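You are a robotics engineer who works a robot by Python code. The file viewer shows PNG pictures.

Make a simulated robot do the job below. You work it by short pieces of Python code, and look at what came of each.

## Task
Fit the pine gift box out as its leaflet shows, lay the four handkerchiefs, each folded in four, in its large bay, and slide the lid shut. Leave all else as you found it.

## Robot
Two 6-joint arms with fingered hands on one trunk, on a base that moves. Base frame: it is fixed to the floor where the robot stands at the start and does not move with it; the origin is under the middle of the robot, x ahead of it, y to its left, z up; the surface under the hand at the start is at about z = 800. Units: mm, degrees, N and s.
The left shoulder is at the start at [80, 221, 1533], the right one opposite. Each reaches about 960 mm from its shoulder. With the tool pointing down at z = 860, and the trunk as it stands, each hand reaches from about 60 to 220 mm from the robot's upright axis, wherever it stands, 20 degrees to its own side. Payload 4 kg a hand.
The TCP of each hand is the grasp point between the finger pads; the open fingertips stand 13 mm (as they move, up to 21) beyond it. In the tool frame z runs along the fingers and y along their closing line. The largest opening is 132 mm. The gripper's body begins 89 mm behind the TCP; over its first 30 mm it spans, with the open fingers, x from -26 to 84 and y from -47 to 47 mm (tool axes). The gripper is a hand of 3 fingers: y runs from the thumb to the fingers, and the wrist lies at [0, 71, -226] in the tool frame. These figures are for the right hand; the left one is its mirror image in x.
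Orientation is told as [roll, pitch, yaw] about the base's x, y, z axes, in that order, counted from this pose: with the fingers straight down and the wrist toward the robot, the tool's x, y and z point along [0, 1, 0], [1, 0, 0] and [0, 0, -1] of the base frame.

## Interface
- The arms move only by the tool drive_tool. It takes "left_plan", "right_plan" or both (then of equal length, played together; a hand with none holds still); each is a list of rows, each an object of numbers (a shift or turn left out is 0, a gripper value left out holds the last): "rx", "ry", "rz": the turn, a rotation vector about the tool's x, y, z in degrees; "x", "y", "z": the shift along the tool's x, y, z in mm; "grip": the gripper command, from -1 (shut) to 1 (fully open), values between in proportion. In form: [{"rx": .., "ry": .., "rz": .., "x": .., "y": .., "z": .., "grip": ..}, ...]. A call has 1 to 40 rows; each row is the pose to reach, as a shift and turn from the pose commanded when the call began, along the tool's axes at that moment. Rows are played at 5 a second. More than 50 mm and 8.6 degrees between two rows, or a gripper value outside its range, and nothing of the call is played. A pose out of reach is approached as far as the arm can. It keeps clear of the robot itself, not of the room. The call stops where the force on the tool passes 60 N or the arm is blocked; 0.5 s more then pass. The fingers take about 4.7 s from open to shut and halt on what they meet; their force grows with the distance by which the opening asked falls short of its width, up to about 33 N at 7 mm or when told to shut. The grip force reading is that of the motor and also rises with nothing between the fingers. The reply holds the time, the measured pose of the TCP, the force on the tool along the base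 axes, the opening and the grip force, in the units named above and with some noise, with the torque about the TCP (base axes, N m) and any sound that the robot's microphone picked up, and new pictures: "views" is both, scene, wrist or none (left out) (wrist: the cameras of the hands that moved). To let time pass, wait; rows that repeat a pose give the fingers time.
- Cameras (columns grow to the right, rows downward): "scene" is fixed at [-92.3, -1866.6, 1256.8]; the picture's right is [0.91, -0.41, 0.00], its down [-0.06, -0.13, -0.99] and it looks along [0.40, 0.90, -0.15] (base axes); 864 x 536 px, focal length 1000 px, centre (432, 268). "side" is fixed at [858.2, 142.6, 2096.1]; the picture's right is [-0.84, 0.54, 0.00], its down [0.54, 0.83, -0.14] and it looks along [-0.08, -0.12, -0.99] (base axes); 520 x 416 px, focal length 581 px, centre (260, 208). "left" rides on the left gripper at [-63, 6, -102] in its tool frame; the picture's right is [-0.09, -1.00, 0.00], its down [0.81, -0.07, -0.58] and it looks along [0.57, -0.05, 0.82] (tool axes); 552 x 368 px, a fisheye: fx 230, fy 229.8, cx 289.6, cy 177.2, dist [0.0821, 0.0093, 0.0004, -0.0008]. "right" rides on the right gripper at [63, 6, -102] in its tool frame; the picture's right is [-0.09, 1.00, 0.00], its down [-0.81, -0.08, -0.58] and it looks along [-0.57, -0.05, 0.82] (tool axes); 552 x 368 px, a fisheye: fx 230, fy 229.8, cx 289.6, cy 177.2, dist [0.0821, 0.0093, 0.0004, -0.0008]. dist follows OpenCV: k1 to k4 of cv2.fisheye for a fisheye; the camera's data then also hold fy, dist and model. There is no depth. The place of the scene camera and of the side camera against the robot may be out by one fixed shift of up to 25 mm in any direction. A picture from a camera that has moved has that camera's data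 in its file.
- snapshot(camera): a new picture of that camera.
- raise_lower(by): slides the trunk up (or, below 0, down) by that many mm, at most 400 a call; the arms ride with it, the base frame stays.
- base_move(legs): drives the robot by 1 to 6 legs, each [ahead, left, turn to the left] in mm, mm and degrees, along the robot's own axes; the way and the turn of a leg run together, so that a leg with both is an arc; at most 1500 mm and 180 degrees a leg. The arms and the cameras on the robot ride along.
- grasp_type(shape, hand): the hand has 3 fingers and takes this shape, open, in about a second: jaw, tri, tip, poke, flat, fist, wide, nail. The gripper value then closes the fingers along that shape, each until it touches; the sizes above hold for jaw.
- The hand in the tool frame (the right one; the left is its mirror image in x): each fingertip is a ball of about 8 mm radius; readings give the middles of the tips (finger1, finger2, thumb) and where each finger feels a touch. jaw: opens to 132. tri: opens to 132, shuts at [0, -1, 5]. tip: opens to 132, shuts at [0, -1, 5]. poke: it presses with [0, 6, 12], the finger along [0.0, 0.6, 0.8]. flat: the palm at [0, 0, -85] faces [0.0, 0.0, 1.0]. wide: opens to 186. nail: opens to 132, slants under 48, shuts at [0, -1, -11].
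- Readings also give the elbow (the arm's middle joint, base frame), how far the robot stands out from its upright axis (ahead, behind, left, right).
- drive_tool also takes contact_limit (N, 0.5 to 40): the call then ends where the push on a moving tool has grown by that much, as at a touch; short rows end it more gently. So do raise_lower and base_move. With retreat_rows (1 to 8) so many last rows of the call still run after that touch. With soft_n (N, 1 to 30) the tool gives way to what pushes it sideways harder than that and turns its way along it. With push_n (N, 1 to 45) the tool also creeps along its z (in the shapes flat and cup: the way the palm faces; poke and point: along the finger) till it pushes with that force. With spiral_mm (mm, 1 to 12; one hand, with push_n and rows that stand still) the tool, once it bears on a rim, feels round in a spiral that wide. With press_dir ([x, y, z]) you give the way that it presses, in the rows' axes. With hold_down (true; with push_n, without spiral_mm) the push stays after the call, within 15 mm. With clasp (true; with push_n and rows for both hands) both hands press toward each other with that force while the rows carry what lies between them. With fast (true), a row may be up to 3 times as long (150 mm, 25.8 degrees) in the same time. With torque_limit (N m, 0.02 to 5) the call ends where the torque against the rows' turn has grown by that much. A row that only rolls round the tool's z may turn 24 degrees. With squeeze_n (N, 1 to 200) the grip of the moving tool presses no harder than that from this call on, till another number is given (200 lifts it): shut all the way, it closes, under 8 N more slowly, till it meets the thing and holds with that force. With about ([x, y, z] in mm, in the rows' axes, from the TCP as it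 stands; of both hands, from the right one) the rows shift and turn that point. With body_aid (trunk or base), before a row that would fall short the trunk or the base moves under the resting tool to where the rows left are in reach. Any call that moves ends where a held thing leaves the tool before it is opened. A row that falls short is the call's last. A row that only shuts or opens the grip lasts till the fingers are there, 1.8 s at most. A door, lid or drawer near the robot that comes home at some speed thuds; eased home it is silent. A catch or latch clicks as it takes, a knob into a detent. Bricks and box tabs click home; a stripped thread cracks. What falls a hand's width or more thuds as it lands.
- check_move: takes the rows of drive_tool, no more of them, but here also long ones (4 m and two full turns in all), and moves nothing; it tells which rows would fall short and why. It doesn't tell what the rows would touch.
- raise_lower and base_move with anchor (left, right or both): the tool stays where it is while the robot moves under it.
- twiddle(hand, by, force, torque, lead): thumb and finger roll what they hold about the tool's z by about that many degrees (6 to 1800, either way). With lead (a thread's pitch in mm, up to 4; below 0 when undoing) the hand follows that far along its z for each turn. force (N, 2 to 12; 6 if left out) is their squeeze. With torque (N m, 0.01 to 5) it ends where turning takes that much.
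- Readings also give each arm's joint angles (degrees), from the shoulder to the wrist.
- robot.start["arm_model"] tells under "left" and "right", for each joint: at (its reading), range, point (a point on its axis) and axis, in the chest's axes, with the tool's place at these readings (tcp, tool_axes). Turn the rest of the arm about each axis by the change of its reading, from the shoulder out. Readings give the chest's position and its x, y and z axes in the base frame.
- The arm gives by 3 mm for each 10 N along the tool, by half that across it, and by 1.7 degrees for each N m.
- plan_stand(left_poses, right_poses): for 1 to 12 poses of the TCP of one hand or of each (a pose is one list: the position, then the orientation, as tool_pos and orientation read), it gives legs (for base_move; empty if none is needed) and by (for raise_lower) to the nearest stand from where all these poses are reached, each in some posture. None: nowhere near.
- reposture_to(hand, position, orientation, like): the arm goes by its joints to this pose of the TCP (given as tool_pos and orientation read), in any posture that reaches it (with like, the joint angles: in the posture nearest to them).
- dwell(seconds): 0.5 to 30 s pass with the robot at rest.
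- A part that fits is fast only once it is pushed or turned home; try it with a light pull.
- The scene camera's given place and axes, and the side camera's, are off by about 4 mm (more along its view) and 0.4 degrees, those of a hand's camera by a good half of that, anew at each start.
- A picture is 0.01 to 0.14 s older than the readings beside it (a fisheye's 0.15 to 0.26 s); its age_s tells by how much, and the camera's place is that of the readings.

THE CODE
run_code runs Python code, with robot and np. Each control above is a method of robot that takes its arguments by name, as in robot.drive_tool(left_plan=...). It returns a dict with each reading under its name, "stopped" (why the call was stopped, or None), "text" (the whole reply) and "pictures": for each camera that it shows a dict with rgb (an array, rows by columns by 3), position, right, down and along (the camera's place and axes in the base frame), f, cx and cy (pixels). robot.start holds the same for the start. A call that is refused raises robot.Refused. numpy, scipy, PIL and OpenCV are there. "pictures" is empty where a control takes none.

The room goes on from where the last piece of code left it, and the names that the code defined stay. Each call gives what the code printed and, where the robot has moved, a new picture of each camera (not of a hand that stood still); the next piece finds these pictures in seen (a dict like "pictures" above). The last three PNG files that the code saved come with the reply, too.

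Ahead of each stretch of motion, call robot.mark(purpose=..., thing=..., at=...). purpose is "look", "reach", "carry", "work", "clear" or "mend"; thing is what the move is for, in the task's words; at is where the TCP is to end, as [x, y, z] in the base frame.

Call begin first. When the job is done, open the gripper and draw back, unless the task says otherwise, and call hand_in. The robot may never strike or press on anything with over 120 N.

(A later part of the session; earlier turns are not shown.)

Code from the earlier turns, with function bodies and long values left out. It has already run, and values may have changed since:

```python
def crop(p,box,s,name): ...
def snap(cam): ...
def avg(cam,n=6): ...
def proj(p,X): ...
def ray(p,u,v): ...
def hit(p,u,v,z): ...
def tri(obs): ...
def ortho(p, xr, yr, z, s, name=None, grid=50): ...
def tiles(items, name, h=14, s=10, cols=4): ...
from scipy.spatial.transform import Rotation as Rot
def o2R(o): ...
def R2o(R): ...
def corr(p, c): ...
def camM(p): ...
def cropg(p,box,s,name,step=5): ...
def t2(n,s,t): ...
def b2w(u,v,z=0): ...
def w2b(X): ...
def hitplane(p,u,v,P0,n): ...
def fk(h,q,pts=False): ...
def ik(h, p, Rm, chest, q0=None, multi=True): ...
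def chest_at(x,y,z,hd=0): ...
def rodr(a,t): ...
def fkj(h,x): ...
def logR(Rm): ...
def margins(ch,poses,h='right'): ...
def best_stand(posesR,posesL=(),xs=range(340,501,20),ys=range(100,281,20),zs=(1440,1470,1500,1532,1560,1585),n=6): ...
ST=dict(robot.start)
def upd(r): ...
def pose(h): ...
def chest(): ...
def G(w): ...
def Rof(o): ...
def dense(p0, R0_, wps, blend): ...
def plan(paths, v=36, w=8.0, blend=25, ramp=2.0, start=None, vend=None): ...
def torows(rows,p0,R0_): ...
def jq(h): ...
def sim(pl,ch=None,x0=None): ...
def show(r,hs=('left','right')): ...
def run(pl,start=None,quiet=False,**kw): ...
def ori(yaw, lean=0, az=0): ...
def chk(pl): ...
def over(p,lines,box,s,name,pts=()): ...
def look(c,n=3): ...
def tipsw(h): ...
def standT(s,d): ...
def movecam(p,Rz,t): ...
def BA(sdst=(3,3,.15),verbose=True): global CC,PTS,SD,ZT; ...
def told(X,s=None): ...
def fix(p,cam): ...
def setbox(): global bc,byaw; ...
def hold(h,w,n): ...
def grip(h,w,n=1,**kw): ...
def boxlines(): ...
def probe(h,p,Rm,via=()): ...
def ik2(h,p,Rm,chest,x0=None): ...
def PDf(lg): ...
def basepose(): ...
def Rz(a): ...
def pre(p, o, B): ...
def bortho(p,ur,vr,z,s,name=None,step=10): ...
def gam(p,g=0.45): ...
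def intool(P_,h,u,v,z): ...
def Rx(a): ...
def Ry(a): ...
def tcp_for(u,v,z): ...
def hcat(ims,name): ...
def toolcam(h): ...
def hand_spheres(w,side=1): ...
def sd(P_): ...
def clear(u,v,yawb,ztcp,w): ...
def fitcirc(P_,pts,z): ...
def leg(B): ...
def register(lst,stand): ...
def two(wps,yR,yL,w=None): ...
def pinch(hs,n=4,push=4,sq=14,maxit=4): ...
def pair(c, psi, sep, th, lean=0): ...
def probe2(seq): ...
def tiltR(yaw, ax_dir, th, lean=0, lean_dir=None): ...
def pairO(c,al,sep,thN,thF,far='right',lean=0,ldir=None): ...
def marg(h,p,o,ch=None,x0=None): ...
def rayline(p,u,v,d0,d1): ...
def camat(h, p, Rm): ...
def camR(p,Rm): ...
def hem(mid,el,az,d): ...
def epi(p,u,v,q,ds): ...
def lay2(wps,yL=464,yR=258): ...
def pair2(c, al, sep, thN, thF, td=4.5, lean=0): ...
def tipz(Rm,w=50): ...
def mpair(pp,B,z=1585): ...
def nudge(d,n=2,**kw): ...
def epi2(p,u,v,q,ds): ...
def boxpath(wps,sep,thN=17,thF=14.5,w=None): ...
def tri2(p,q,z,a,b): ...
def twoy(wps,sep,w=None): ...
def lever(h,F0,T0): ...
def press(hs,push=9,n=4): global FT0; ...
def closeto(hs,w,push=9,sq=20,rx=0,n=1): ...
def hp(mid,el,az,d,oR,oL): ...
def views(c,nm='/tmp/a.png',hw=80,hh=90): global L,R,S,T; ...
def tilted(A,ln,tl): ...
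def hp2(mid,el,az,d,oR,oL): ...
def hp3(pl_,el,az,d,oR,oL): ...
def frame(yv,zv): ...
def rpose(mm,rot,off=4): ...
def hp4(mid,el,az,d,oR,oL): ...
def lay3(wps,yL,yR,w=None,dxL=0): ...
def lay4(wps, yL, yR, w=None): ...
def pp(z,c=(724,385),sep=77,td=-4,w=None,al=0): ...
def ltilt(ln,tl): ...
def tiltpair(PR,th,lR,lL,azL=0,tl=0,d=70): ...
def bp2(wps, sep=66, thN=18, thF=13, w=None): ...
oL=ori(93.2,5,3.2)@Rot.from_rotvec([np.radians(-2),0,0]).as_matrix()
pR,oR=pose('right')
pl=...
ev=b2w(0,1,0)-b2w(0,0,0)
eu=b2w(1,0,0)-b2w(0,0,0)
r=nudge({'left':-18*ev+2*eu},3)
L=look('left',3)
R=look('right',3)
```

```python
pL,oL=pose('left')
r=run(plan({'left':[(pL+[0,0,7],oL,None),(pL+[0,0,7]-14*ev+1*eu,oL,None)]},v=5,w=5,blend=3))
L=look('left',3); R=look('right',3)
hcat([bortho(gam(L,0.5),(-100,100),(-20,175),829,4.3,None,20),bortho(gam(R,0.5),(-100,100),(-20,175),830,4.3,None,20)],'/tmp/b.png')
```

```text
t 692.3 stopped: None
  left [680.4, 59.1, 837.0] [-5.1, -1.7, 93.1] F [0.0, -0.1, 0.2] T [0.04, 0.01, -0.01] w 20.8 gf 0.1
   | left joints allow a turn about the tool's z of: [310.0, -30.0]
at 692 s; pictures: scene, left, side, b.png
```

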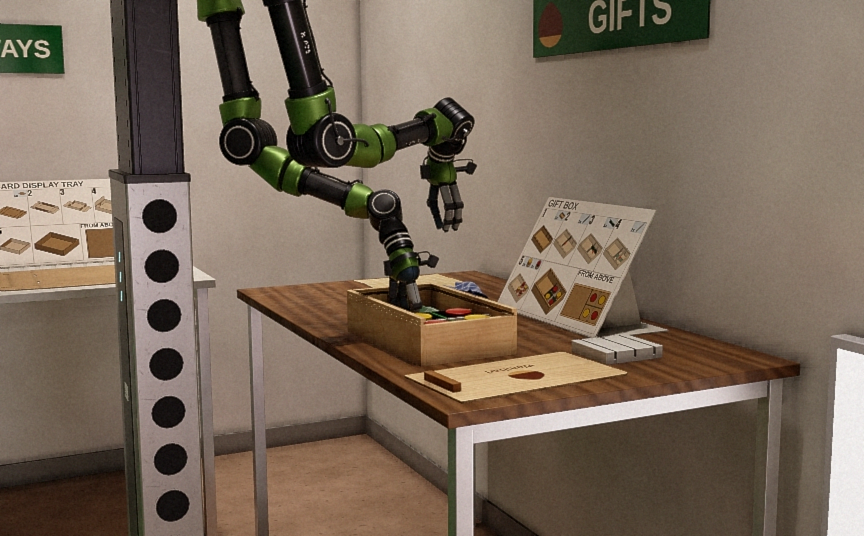

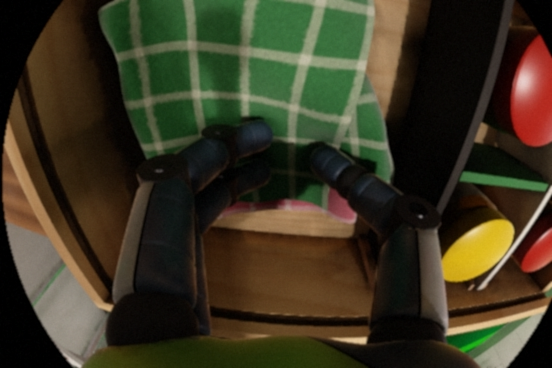

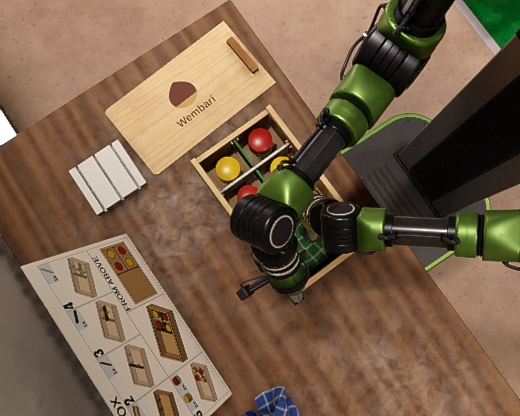

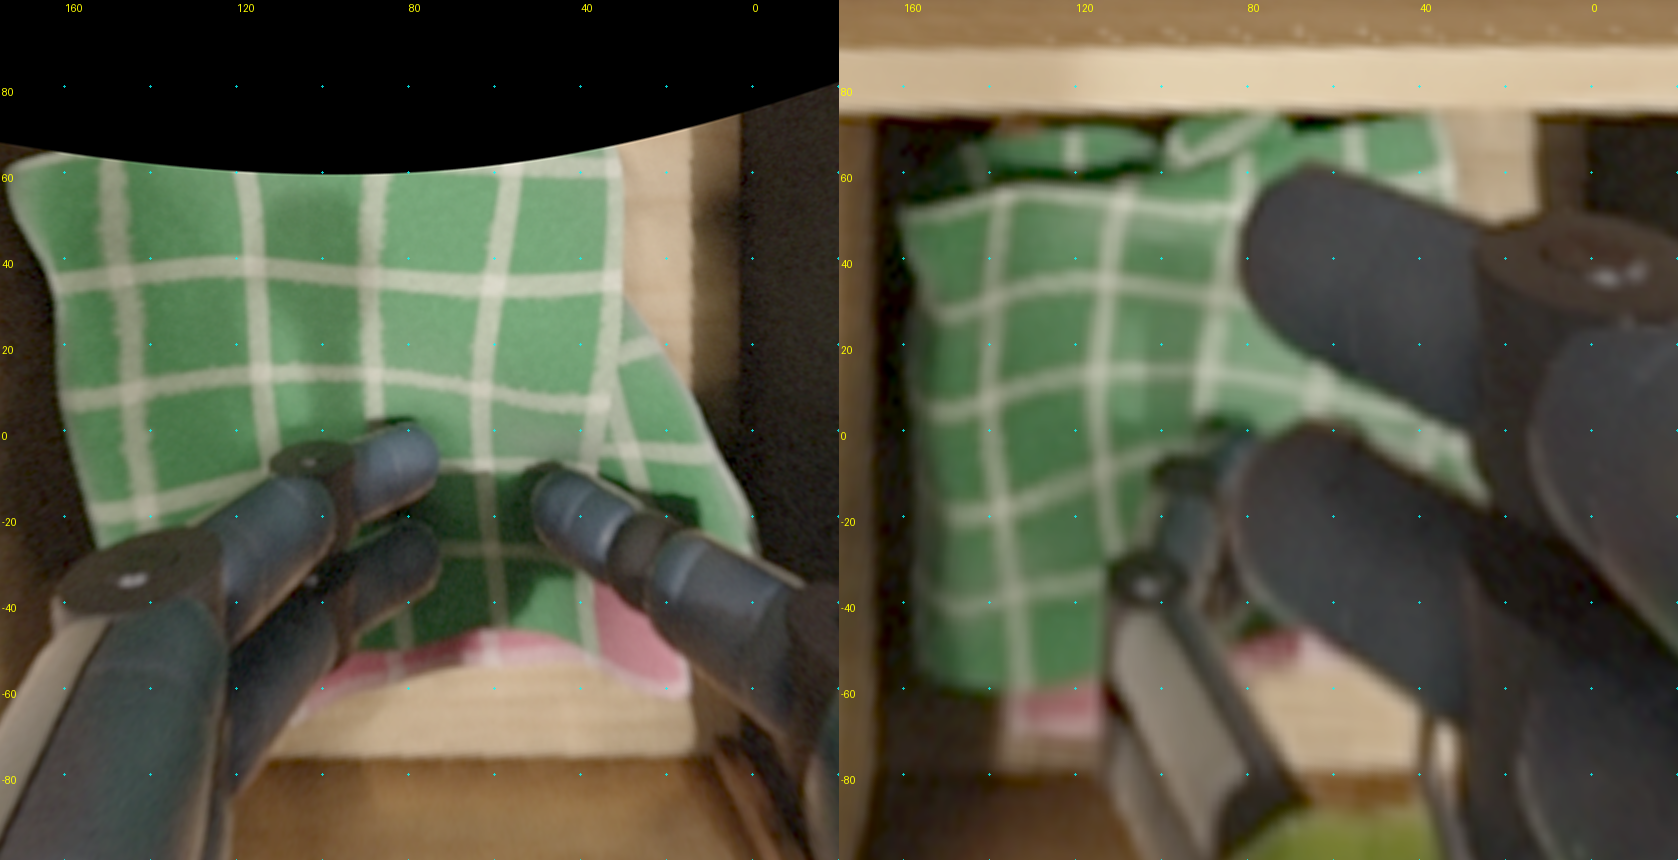

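```python
o=ori(93.2,16,3.2)@Rot.from_rotvec([np.radians(8),0,0]).as_matrix()
tips=np.array(ST['left_fingertips']); wt=(o@tips.T).T; k=int(np.argmin(wt[:,2])); print(np.round(wt,1),k)
c0=b2w(-42,102,815+8); p0=c0-wt[k]; print(w2b(p0))
pL,oL=pose('left')
pl=plan({'left':[((pL+p0)/2+[0,0,10],ori(93.2,11,3.2)@Rot.from_rotvec([np.radians(3),0,0]).as_matrix(),None),(p0+[0,0,8],o,None),(p0,o,None)]},v=[9,9,4],w=4,blend=5)
if chk(pl):
    r=run(pl,contact_limit=4)
    r=nudge({'left':-22*ev+1*eu},4,contact_limit=5)
    L=look('left',3); R=look('right',3)
    hcat([bortho(gam(L,0.5),(-100,100),(-20,175),823,4.3,None,20),bortho(gam(R,0.5),(-100,100),(-20,175),826,4.3,None,20)],'/tmp/b.png')
```

```text
[[ 12.3  17.8  -4.1]
 [-10.   16.5 -10.7]
 [  1.8 -19.7  -0.7]] 1
[-32.89  85.01 833.66]
left 8 rows; margins [35, 32, 29, 26, 24, 24, 25, 25] end [-37.  -7.  74.  53. -35.  87.] max dj 8
every row is in reach
t 694.6 stopped: None
  left [663.0, 80.3, 833.3] [-15.7, 7.4, 91.3] F [0.6, -0.6, -0.4] T [0.1, 0.07, 0.0] w 20.8 gf 0.1
   | left joints allow a turn about the tool's z of: [310.0, -20.0]
t 696.0 stopped: None
  left [665.4, 58.5, 832.9] [-15.7, 7.3, 91.3] F [0.6, -0.5, -0.8] T [0.07, 0.07, -0.01] w 20.8 gf 0.1
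   | left joints allow a turn about the tool's z of: [310.0, -20.0]
at 696 s; pictures: scene, left, side, b.png
```

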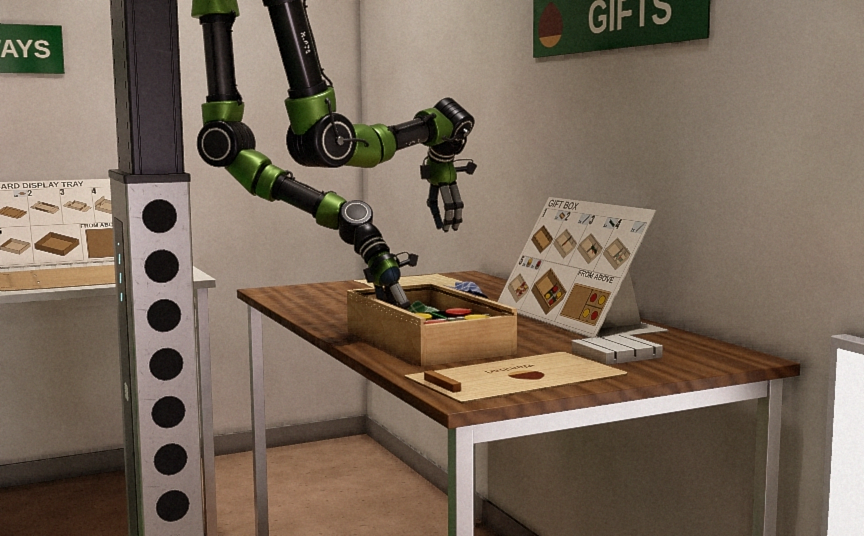

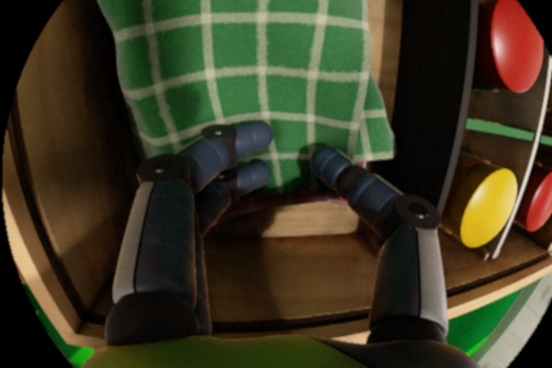

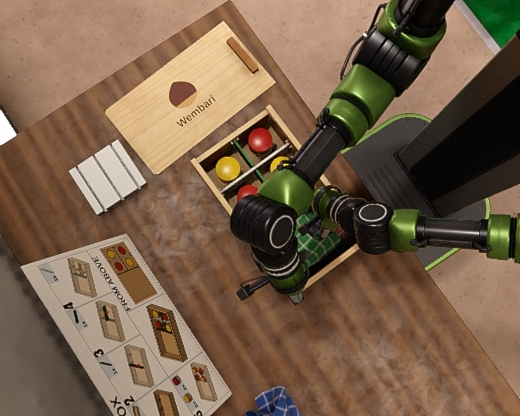

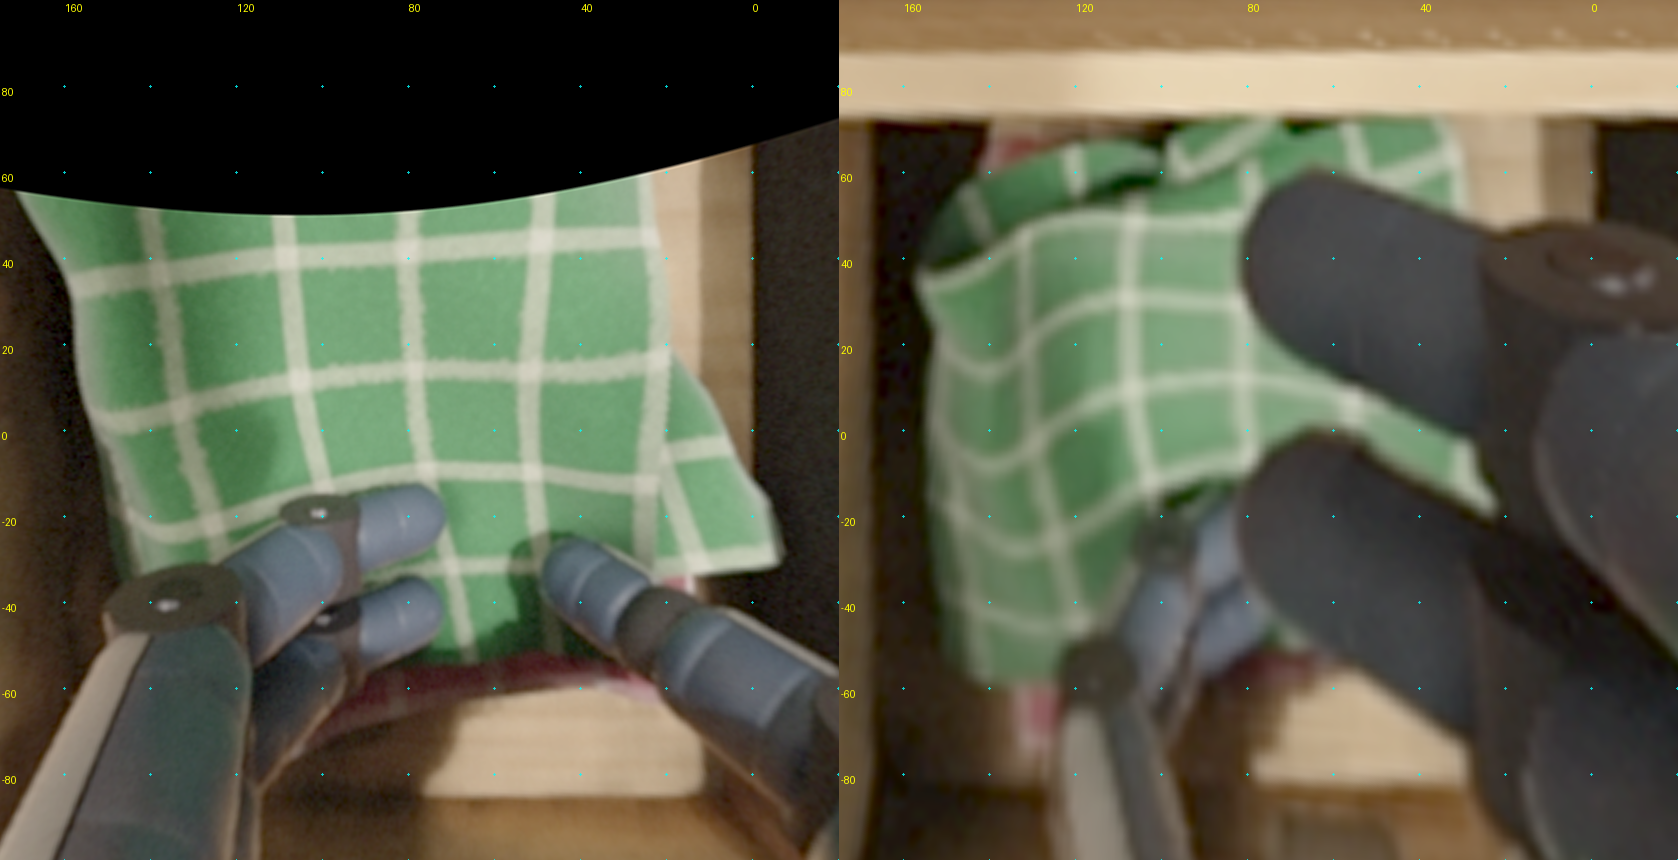

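```python
r=nudge({'left':-11*ev+1.5*eu+np.array([0,0,-1.2])},3,contact_limit=5)
pL,oL=pose('left')
robot.mark(purpose='clear',thing='green handkerchief',at=[700,130,1000])
pl=plan({'left':[(pL+[0,1,25],oL,None),(pL+[8,25,95],ori(90,16,0),34),(np.array([705,190,990.]),ori(75,20,-10),34)]},v=[9,20,30],w=6)
if chk(pl):
    r=run(pl)
    L=look('left',3); R=look('right',3); T=look('side',4)
    hcat([bortho(gam(L,0.5),(-100,100),(-20,175),828,4.3,None,20),bortho(gam(T,0.6),(-100,100),(-20,175),828,4.3,None,20)],'/tmp/b.png')
```

```text
t 697.2 stopped: None
  left [667.9, 47.7, 832.2] [-15.8, 7.3, 91.3] F [0.6, -0.5, -1.1] T [0.04, 0.05, -0.01] w 20.8 gf 0.0
   | left joints allow a turn about the tool's z of: [310.0, -20.0]
left 14 rows; margins [29, 28, 27, 27, 26, 25, 24, 24, 22, 20, 19, 18, 18, 18] end [-16. -14. 109.  39. -78.  81.] max dj 7
every row is in reach
t 700.7 stopped: None
  left [704.7, 189.8, 990.2] [-20.2, -1.6, 75.1] F [1.0, -1.0, -1.1] T [0.13, 0.1, -0.01] w 34.6 gf 0.0
   | left joints allow a turn about the tool's z of: [70.0, -70.0]
at 701 s; pictures: scene, left, side, b.png
```

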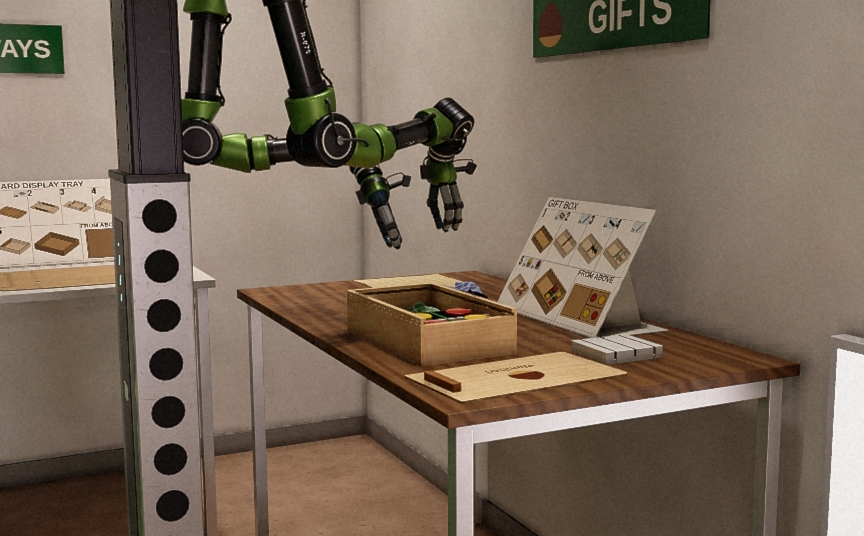

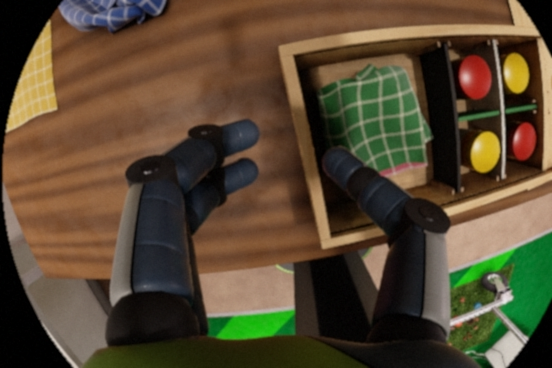

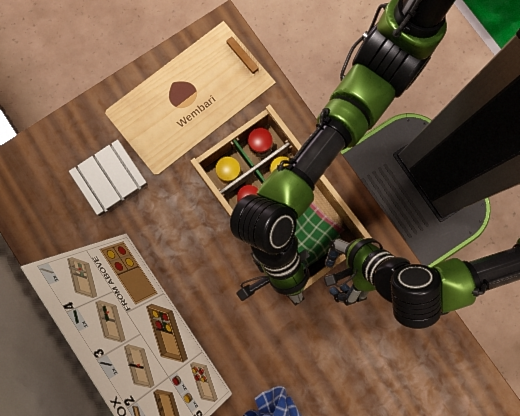

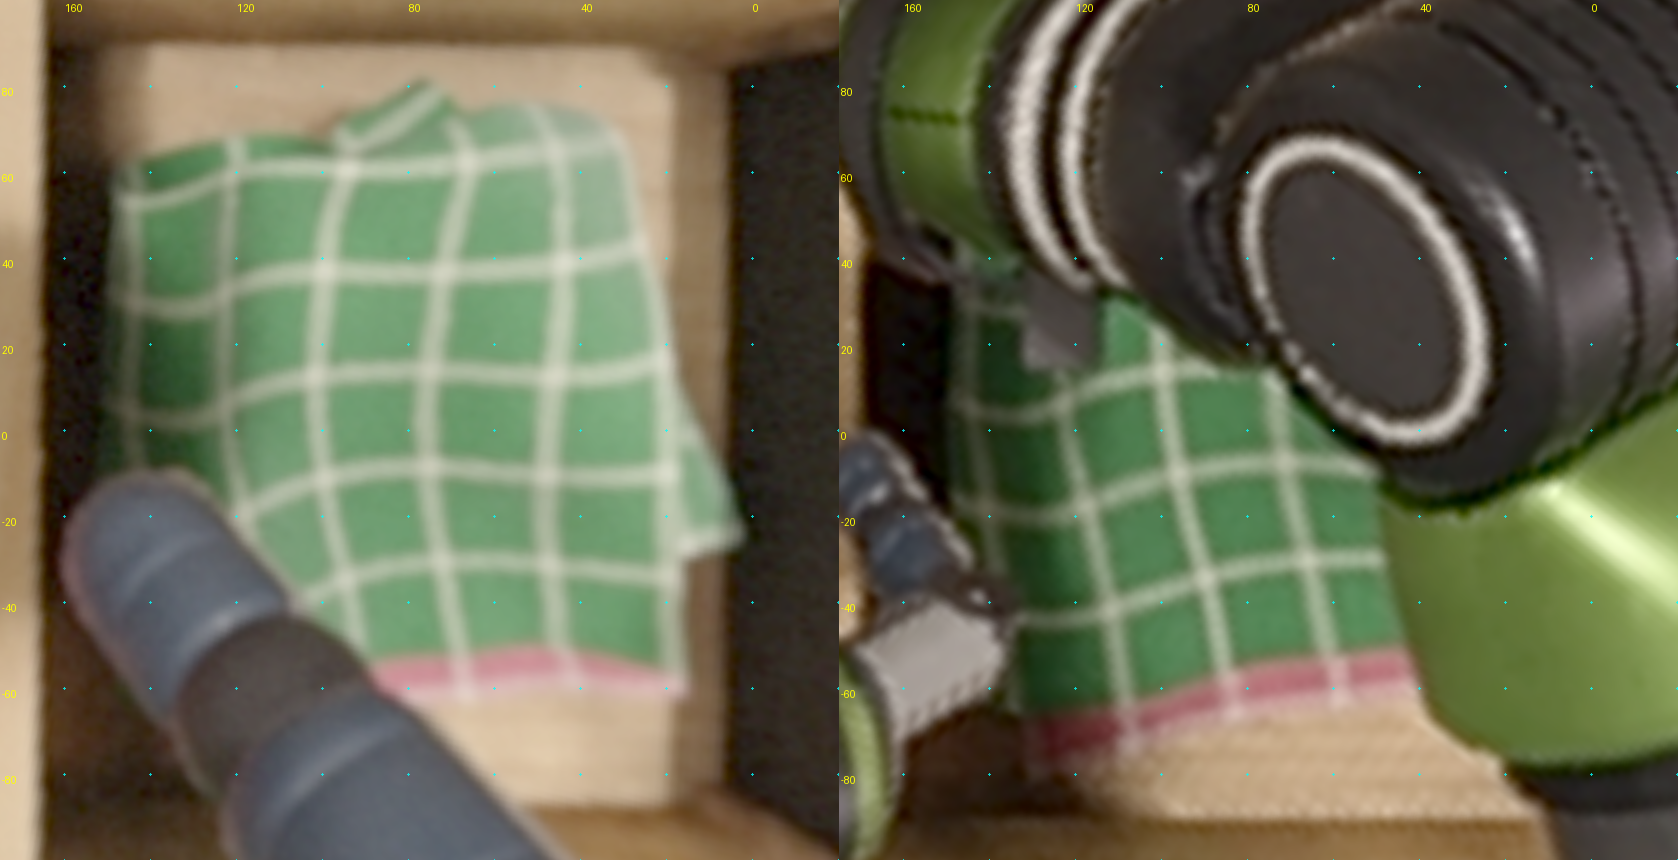

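```python
print(ST['text'])
x0Y={'right':np.array([0,20,60,0,-90,0.]),'left':np.array([0,20,60,0,-90,0.])}
for B in [(500,500,0),(470,505,0),(500,500,12)]:
  for cz in (1585,1520,1460,1400):
    ch=chest_at(B[0],B[1],cz,B[2]); row=[]
    for x,z,ln in [(1070,815,0),(1040,870,12),(965,915,24),(900,880,24),(862,824,20)]:
        row.append(tuple(round(ik2(h,np.array([x,y,z],float),ori(0,ln,0),ch,x0Y[h])[1]) for h,y in (('right',590),('left',805))))
    print(B,cz,row)
```

```text
time_s: 0.0
left_tool_pos: [613.2, 295.1, 926.2]
left_orientation: [0.0, 0.1, 0.1]
left_wrist_force: [0.0, 0.0, 0.0]
left_wrist_torque: [0.0, 0.0, 0.0]
left_grip_width: 131.8
left_finger_force: 0.0
left_shape: jaw
left_fingertips: [[-13.1, 74.0, 5.3], [12.3, 74.1, 5.0], [-0.7, -75.3, 3.8]]
left_joint angles: [7.1, 44.2, 0.0, 28.8, -4.9, -112.7, -7.3]
left_elbow: [367.0, 256.0, 1290.0]
right_tool_pos: [599.6, -321.8, 926.5]
right_orientation: [0.1, 0.1, -0.1]
right_wrist_force: [0.0, 0.0, 0.0]
right_wrist_torque: [0.0, 0.0, 0.0]
right_grip_width: 131.8
right_finger_force: 0.1
right_shape: jaw
right_fingertips: [[12.4, 73.5, 5.7], [-12.6, 73.8, 4.6], [0.6, -75.4, 4.1]]
right_joint angles: [9.8, 40.2, 0.0, 36.4, -6.8, -115.9, -10.5]
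right_elbow: [347.0, -267.0, 1271.0]
trunk travel left (down, up): [-785.0, 55.0]
robot x, y, heading: [-2.4, 0.0, -0.1]
stands out: [740.0, 290.0, 340.0, 370.0]
chest position: [5.6, -0.1, 1532.4]
chest axes: [[1.0, 0.0, -0.0037], [0.0, 1.0, 0.0001], [0.0037, -0.0001, 1.0]]
(500, 500, 0) 1585 [(-99, -99), (-99, 14), (19, 11), (24, 14), (32, 14)]
(500, 500, 0) 1520 [(-99, -99), (17, 1), (7, 0), (12, 6), (19, 10)]
(500, 500, 0) 1460 [(-99, 0), (3, -10), (-2, -10), (2, -3), (9, 2)]
(500, 500, 0) 1400 [(-99, -13), (-7, -19), (-11, -20), (-7, -14), (-1, -8)]
(470, 505, 0) 1585 [(-99, -99), (-99, 19), (20, 12), (24, 17), (32, 19)]
(470, 505, 0) 1520 [(-99, -99), (-99, 3), (8, 0), (12, 6), (19, 11)]
(470, 505, 0) 1460 [(-99, -99), (7, -8), (-1, -9), (2, -4), (8, 2)]
(470, 505, 0) 1400 [(-99, -8), (-5, -17), (-11, -19), (-7, -14), (-1, -8)]
(500, 500, 12) 1585 [(-99, -99), (25, 20), (17, 12), (23, 17), (30, 23)]
(500, 500, 12) 1520 [(-99, -99), (9, 5), (6, 1), (12, 6), (19, 11)]
(500, 500, 12) 1460 [(-99, -99), (-2, -6), (-4, -9), (2, -4), (9, 1)]
(500, 500, 12) 1400 [(-4, -4), (-12, -16), (-13, -19), (-8, -14), (-1, -9)]
at 701 s; pictures: none, as the robot has not moved
```

```python
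x0R_=jq('right'); x0L_=jq('left')
for B in [(400,505,0),(430,505,0),(460,505,0),(430,500,8)]:
  for cz in (1585,1555):
    ch=chest_at(B[0],B[1],cz,B[2]); row=[]
    for x,z,ln in [(860,815,0),(860,860,0),(800,880,10),(745,905,12),(800,915,15),(850,865,5),(880,824,0)]:
        row.append(tuple(round(ik2(h,np.array([x,y,z],float),ori(0,ln,0),ch,x0Y[h])[1]) for h,y in (('right',587),('left',808))))
    pr=[(round(ik2('right',np.array([805,697,z],float),ori(-90,16,0),ch,x0R_)[1]),round(ik2('left',np.array([882,697,z],float),ori(90,14,180),ch,x0L_)[1])) for z in (816,900,1030)]
    print(B,cz,row,pr)
```

```text
(400, 505, 0) 1585 [(-99, 17), (-99, 4), (14, 3), (10, 2), (11, 2), (21, 4), (-99, 19)] [(36, 23), (42, 19), (35, 1)]
(400, 505, 0) 1555 [(-99, 7), (17, -3), (9, -2), (6, -3), (6, -3), (12, -2), (-99, 8)] [(46, 29), (41, 14), (34, -2)]
(430, 505, 0) 1585 [(-99, 12), (17, 1), (14, 3), (11, 3), (11, 2), (17, 3), (-99, 12)] [(42, 32), (39, 17), (32, 0)]
(430, 505, 0) 1555 [(-99, 5), (11, -5), (8, -2), (6, -2), (6, -3), (10, -3), (-99, 4)] [(43, 26), (37, 13), (31, -4)]
(460, 505, 0) 1585 [(-99, 10), (15, 0), (14, 4), (12, 2), (11, 3), (15, 2), (-99, 9)] [(43, 30), (33, 16), (28, -1)]
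(460, 505, 0) 1555 [(20, 3), (8, -6), (8, -1), (7, -1), (6, -2), (9, -3), (20, 2)] [(38, 24), (31, 12), (27, -5)]
(430, 500, 8) 1585 [(-99, 17), (14, 4), (13, 3), (11, 1), (10, 2), (14, 4), (-99, 19)] [(42, 22), (34, 19), (28, 2)]
(430, 500, 8) 1555 [(19, 7), (7, -3), (8, -2), (7, -3), (6, -3), (8, -2), (19, 8)] [(39, 29), (32, 15), (27, -2)]
at 701 s; pictures: none, as the robot has not moved
```

```python
xr=np.array([20,10,70,10,-50,150.]); xl=np.array([10,0,80,0,-50,150.])
for B in [(360,505,0),(400,505,0),(430,505,0)]:
  for yr,yl in ((-180,180),(-172,172)):
    ch=chest_at(B[0],B[1],1585,B[2]); row=[]
    for x,z,ln in [(860,815,0),(860,860,0),(800,880,8),(745,905,8),(800,915,0),(850,865,-10),(880,824,-15)]:
        row.append((round(ik2('right',np.array([x,587,z],float),ori(yr,ln,0),ch,xr)[1]),round(ik2('left',np.array([x,808,z],float),ori(yl,ln,0),ch,xl)[1])))
    print(B,yr,yl,row)
ch=chest_at(400,505,1585,0)
for yr in (-180,180,165,150): print(yr,ik2('right',np.array([860,587,815.]),ori(yr),ch,None))
for yl in (180,165,150): print(yl,ik2('left',np.array([860,808,815.]),ori(yl),ch,xl))
```

```text
(360, 505, 0) -180 180 [(-89, 17), (-73, 12), (-83, 10), (-83, 0), (-68, 12), (-62, 6), (-99, 5)]
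(360, 505, 0) -172 172 [(-77, 29), (-62, 25), (-74, 9), (-75, 1), (-59, 13), (-51, 18), (-99, 18)]
(400, 505, 0) -180 180 [(-85, 19), (-75, 14), (-86, 3), (-87, -5), (-72, 6), (-64, 8), (-67, 6)]
(400, 505, 0) -172 172 [(-75, 22), (-64, 18), (-77, 4), (-80, -4), (-63, 6), (-53, 20), (-53, 19)]
(430, 505, 0) -180 180 [(-86, 17), (-76, 13), (-89, -1), (-91, -9), (-75, 1), (-66, 10), (-65, 7)]
(430, 505, 0) -172 172 [(-76, 16), (-67, 13), (-81, 0), (-84, -8), (-66, 2), (-56, 18), (-53, 20)]
-180 (array([ -44.79,   17.63,   43.14,  -45.14,  -39.5 , -104.88]), np.float64(39.14321350072912))
180 (array([ -44.79,   17.63,   43.14,  -45.14,  -39.5 , -104.88]), np.float64(39.14321350072911))
165 (array([-46.24,  21.44,  37.11, -48.59, -48.46, -88.61]), np.float64(33.112184940773396))
150 (array([-47.08,  27.37,  26.92, -49.11, -55.69, -73.59]), np.float64(22.918654181177185))
180 (array([ 15.08,  -3.31,  70.15,  19.76, -29.49, 150.95]), np.float64(19.054939310162126))
165 (array([ 18.11,  -2.13,  68.9 ,  35.3 , -37.3 , 124.04]), np.float64(21.623619415198196))
150 (array([ 20.5 ,  -0.16,  66.71,  42.36, -47.28, 105.34]), np.float64(22.843947244655304))
at 701 s; pictures: none, as the robot has not moved
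```

```python
for B,cz in [((450,505,0),1560),((450,505,0),1550),((470,505,0),1565)]:
  for yr,yl in ((0,0),(-12,-12),(-12,12)):
    ch=chest_at(B[0],B[1],cz,B[2]); row=[]
    for x,z,ln in [(860,815,0),(855,860,14),(800,880,20),(745,905,24),(800,915,27),(850,865,15),(880,824,0)]:
        row.append(tuple(round(ik2(h,np.array([x,y,z],float),ori(yw,ln,0),ch,x0Y[h])[1]) for h,y,yw in (('right',587,yr),('left',808,yl))))
    print(B,cz,yr,yl,row)
L=look('left',3); R=look('right',3)
print(basepose())
```

```text
(450, 505, 0) 1560 0 0 [(8, 4), (16, 6), (16, 8), (16, -4), (15, 2), (15, 6), (-99, 4)]
(450, 505, 0) 1560 -12 -12 [(24, 6), (20, 8), (22, 8), (22, -5), (21, 2), (20, 8), (16, 5)]
(450, 505, 0) 1560 -12 12 [(24, 4), (20, 5), (22, 7), (22, -3), (21, 3), (20, 5), (16, 3)]
(450, 505, 0) 1550 0 0 [(20, 2), (14, 4), (14, 7), (14, -4), (13, 2), (13, 5), (16, 2)]
(450, 505, 0) 1550 -12 -12 [(22, 4), (18, 7), (20, 8), (21, -5), (20, 2), (18, 7), (22, 3)]
(450, 505, 0) 1550 -12 12 [(22, 2), (18, 3), (20, 7), (21, -3), (20, 2), (18, 3), (22, 1)]
(470, 505, 0) 1565 0 0 [(23, 5), (16, 7), (17, 5), (17, -6), (16, -1), (16, 7), (18, 4)]
(470, 505, 0) 1565 -12 -12 [(24, 6), (21, 9), (23, 5), (24, -8), (23, -1), (21, 10), (24, 5)]
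(470, 505, 0) 1565 -12 12 [(24, 4), (21, 6), (23, 5), (24, -6), (23, 0), (21, 6), (24, 3)]
[289.8 130.3   0.4]
at 701 s; pictures: none, as the robot has not moved
```

```python
S=look('scene',2); print('room corner',hit(S,365,432,0),hit(S,365,415,100))
for B,cz in [((440,505,0),1560),((450,505,0),1565),((460,505,0),1570)]:
    ch=chest_at(B[0],B[1],cz,B[2]); row=[]
    for x,z,lr,ll in [(860,815,0,0),(855,860,10,-3),(800,880,12,-8),(750,905,14,-12),(800,915,15,-12),(850,865,8,-12),(880,824,0,-10)]:
        row.append((round(ik2('right',np.array([x,587,z],float),ori(-14,lr,0),ch,x0Y['right'])[1]),round(ik2('left',np.array([x,808,z],float),ori(170,ll,0),ch,xl)[1])))
    print(B,cz,row)
```

```text
room corner [1224.57 1835.54    0.  ] [1193.43 1746.05  100.  ]
(440, 505, 0) 1560 [(17, 13), (19, 11), (16, 5), (15, 0), (13, 7), (16, 16), (-99, 22)]
(450, 505, 0) 1565 [(21, 12), (19, 10), (17, 4), (17, -1), (14, 5), (17, 15), (8, 20)]
(460, 505, 0) 1570 [(23, 11), (20, 9), (18, 3), (18, -3), (15, 4), (18, 13), (15, 19)]
at 701 s; pictures: none, as the robot has not moved
```

```python
robot.mark(purpose='reach',thing='yellow handkerchief',at=[860,587,815])
r=upd(robot.base_move(legs=[leg([448,503,0])])); show(r); print(basepose(),chest()[0])
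pl=plan({'right':[((900,545,960),ori(-55,12,0),30),((860,587,880),ori(-14,10,0),30)],'left':[((865,700,950),ori(125,8,0),30),((860,808,880),ori(172,0,0),30)]},v=30,w=8.3)
ok=chk(pl)
```

```text
t 707.7 stopped: stopped in leg 1: the robot was blocked (the scanner: something stands in the base's way); the commanded pose is now the measured one
  left [862.0, 551.7, 989.8] [-20.2, -1.6, 74.4] F [0.8, -0.9, -1.1] T [0.11, 0.09, 0.0] w 34.6 gf 0.1
  right [956.8, 488.8, 1029.5] [4.9, -0.2, -87.7] F [0.4, -0.4, 0.2] T [0.04, 0.07, 0.0] w 33.9 gf 0.1
   | stops so far: 1
   | stopped in leg 1: the robot was blocked (the scanner: something stands in the base's way); the commanded pose is now the measured one
[442.  495.5  -0.5] [ 448.   496.1 1584.9]
right 15 rows; margins [28, 28, 27, 27, 27, 27, 27, 26, 25, 23, 22, 21, 21, 21, 21] end [-39.  18.  57.  25. -92.  49.] max dj 5
left 15 rows; margins [17, 16, 15, 15, 14, 13, 12, 11, 10, 9, 9, 9, 9, 10, 11] end [ 22. -12.  91.  26. -45. 138.] max dj 6
every row is in reach
at 708 s; pictures: scene, right, left, side
```

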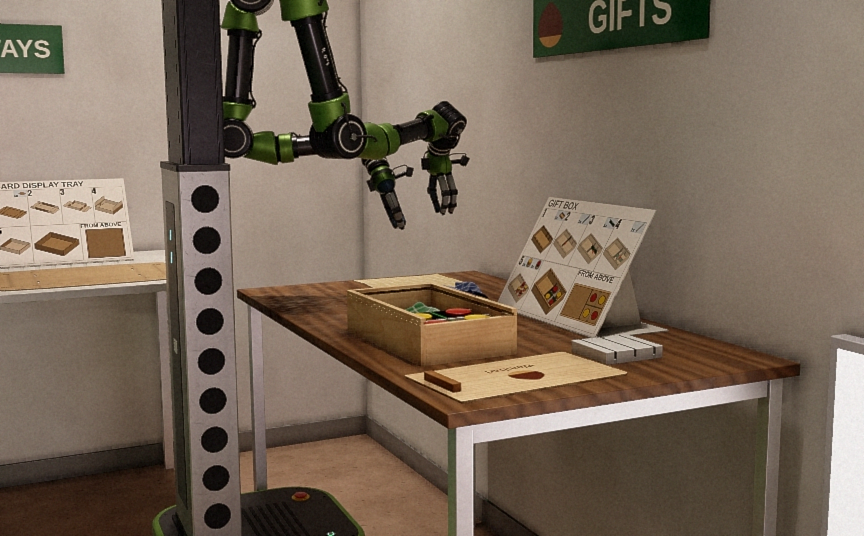

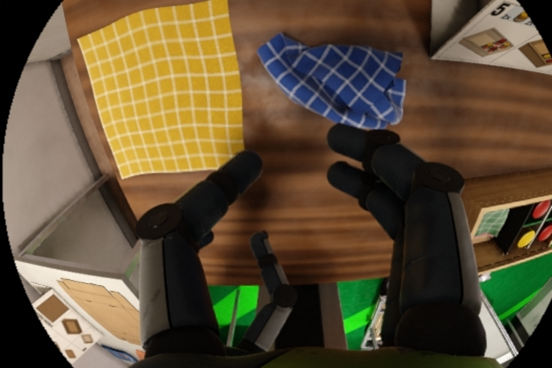

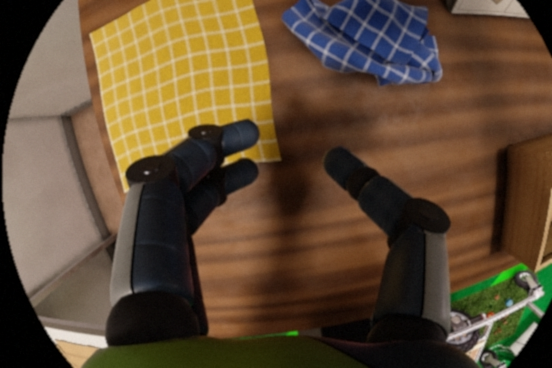

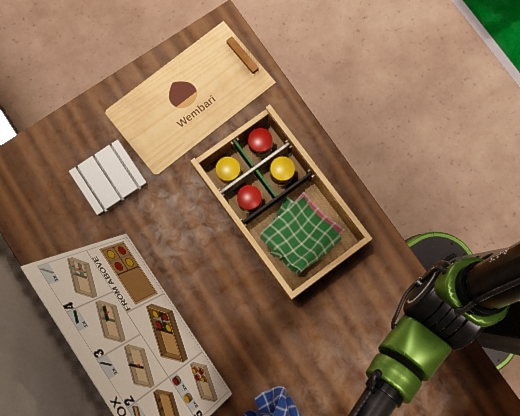

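```python
L=look('left',4); R=look('right',4); T=look('side',4); Lb,Rb=L,R
print(basepose())
hcat([ortho(gam(L,0.7),(810,1120),(540,850),801.5,3,None,20),ortho(gam(R,0.7),(810,1120),(540,850),801.5,3,None,20)],'/tmp/a.png')
hcat([ortho(gam(L,0.6),(870,1080),(300,560),808,3.5,None,20),ortho(gam(R,0.6),(870,1080),(300,560),808,3.5,None,20)],'/tmp/b.png')
bortho(gam(T,0.6),(-100,100),(-20,175),828,4.3,'/tmp/c.png',20)
```

```text
[442.  495.5  -0.5]
at 708 s; pictures: a.png, b.png, c.png
```

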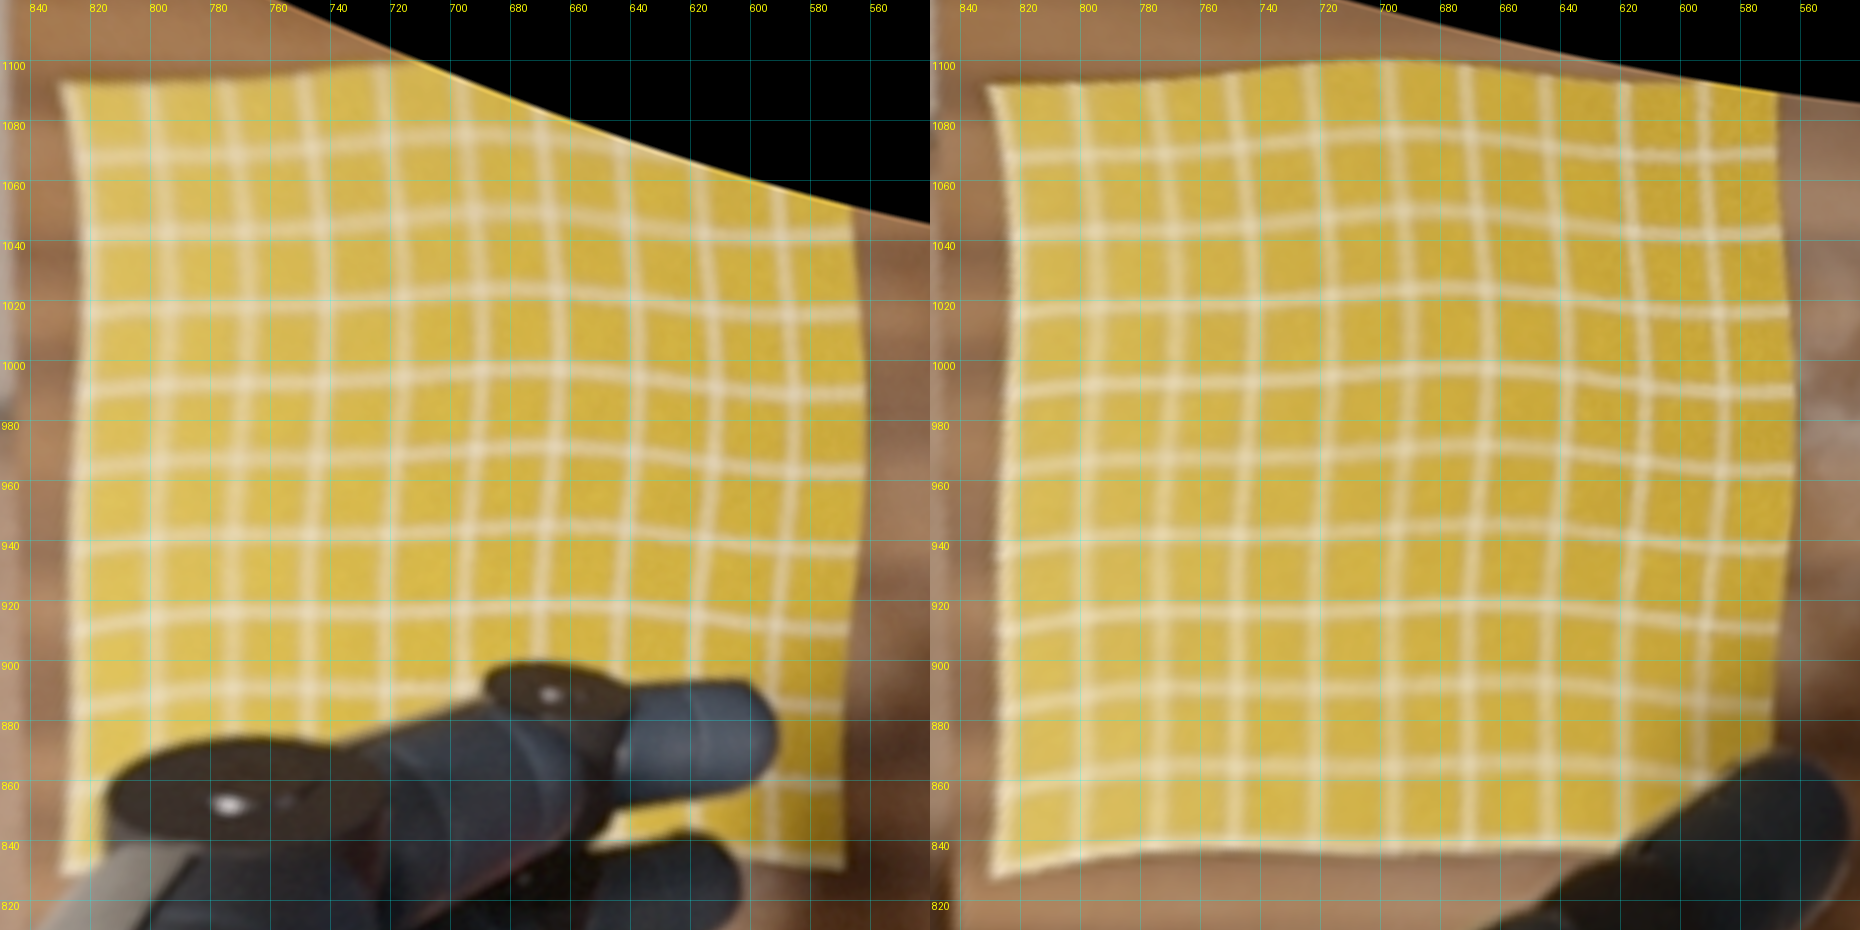

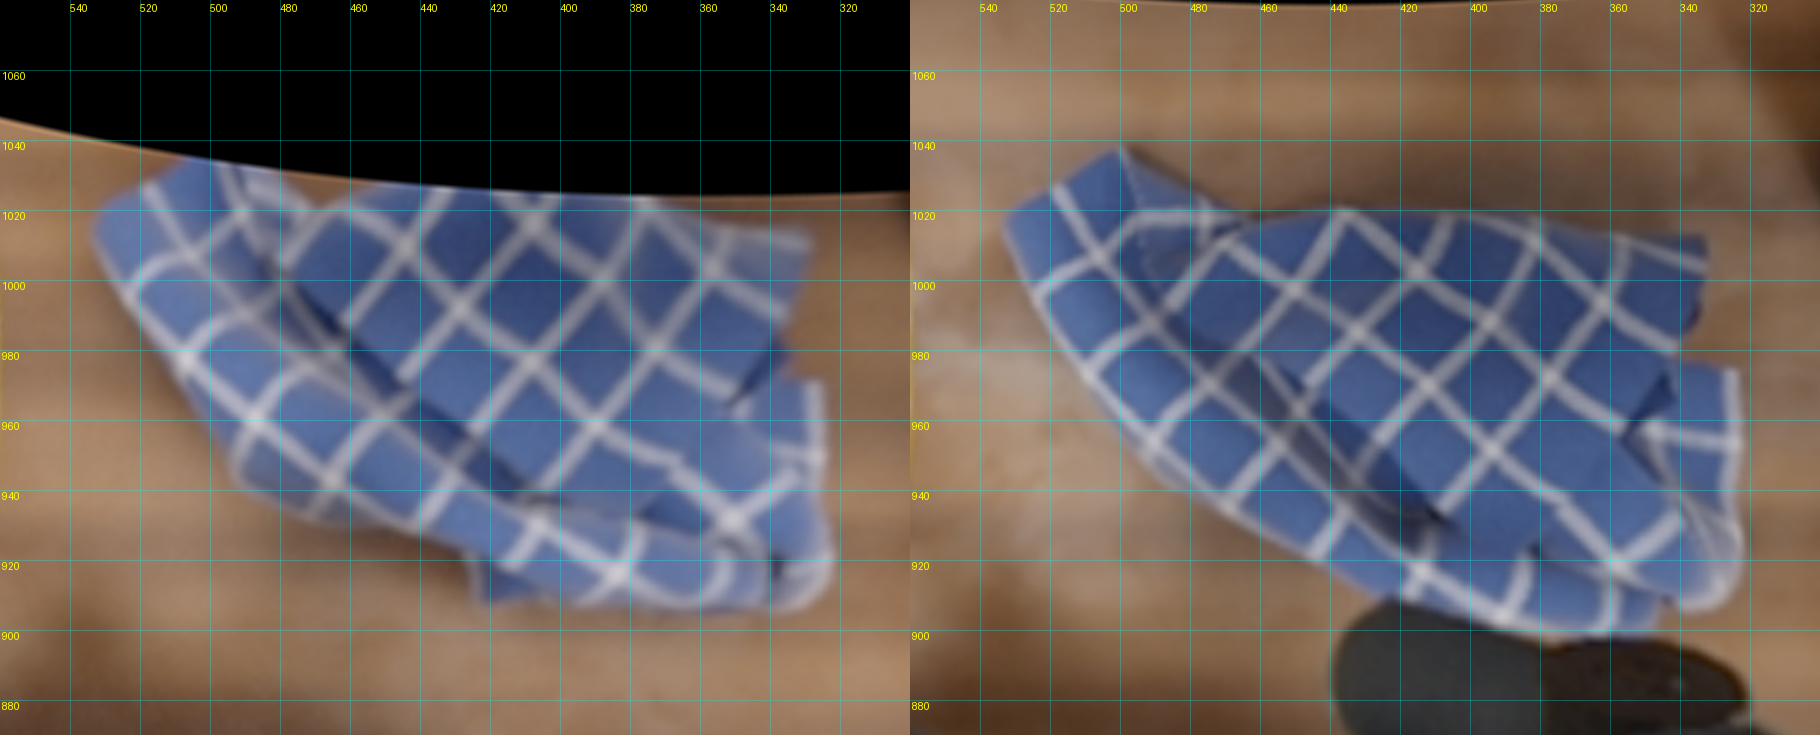

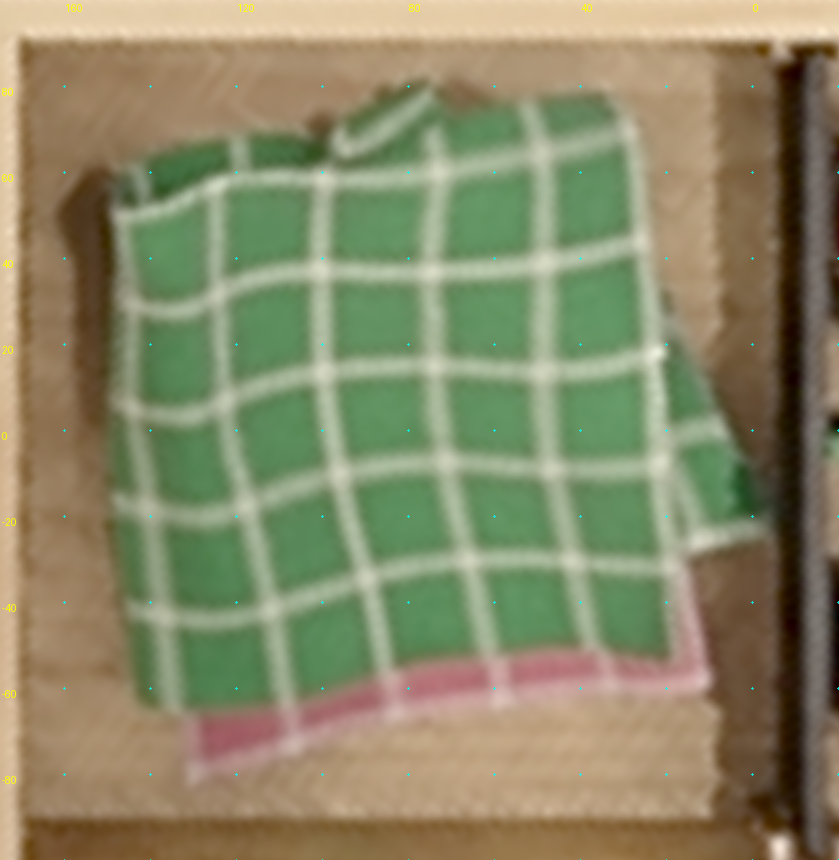

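```python
pl=plan({'right':[((900,548,960),ori(-52,12,0),30),((861,593,870),ori(-14,6,0),30),((861,593,821),ori(-14,0,0),30)],'left':[((865,700,950),ori(125,8,0),30),((863,806,870),ori(172,0,0),30),((863,806,821),ori(172,0,0),30)]},v=[30,30,14],w=8.3)
if chk(pl):
    r=run(pl); print(chest()[0])
    r=press(['left','right'],push=6,n=5)
    L=look('left',3); R=look('right',3)
    hcat([cropg(gam(L,0.7),(130,0,470,300),2.7,None,20),cropg(gam(R,0.7),(130,0,470,300),2.7,None,20)],'/tmp/b.png')
```

```text
right 18 rows; margins [28, 27, 27, 26, 26, 26, 25, 24, 23, 22, 21, 21, 21, 23, 27, -99, -99, -99] end [-37.  42.   2.  30. -75.  34.] max dj 28
left 18 rows; margins [17, 16, 15, 15, 14, 13, 11, 10, 10, 10, 10, 10, 11, 12, 13, 14, 14, 15] end [ 21.  -8.  77.  31. -36. 131.] max dj 7
right hand would fall short: row 17, 18 (row 17: the arm is stretched; short by 12.0 mm and 1.0 degrees; no clear posture reaches the last pose from here; it does with the base 200.0 mm ahead and 0.0 to the left; with body_aid the robot looks for a place from which the rows are in reach)
at 708 s; pictures: scene, side
```

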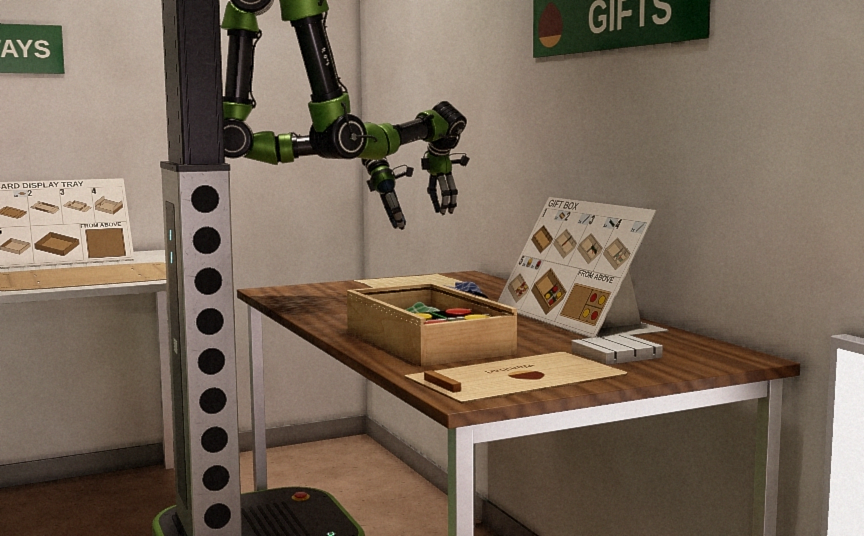

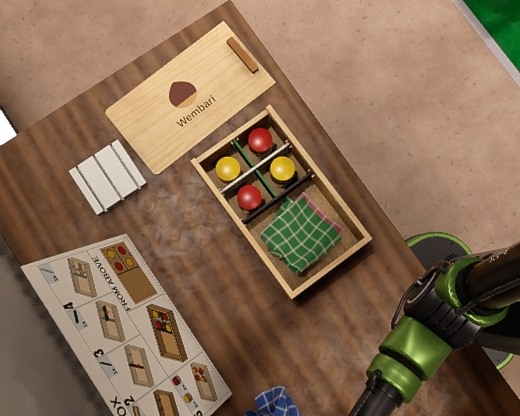

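```python
views((960,690,802),hw=110,hh=70)
ortho(T,(480,1150),(250,900),801.5,1.6,'/tmp/c.png')
print(basepose(),chest(),pose('left')[0],pose('right')[0],jq('left'),jq('right'))
```

```text
[442.  495.5  -0.5] (array([ 448. ,  496.1, 1584.9]), array([[ 1.  ,  0.01,  0.  ],
       [-0.01,  1.  ,  0.  ],
       [-0.  , -0.  ,  1.  ]])) [862.  551.7 989.8] [ 956.8  488.8 1029.5] [-15.9 -14.5 109.5  39.2 -77.9  80.6] [-19.6   9.1  93.   36.5 -85.3 107.5]
at 708 s; pictures: b.png, c.png
```

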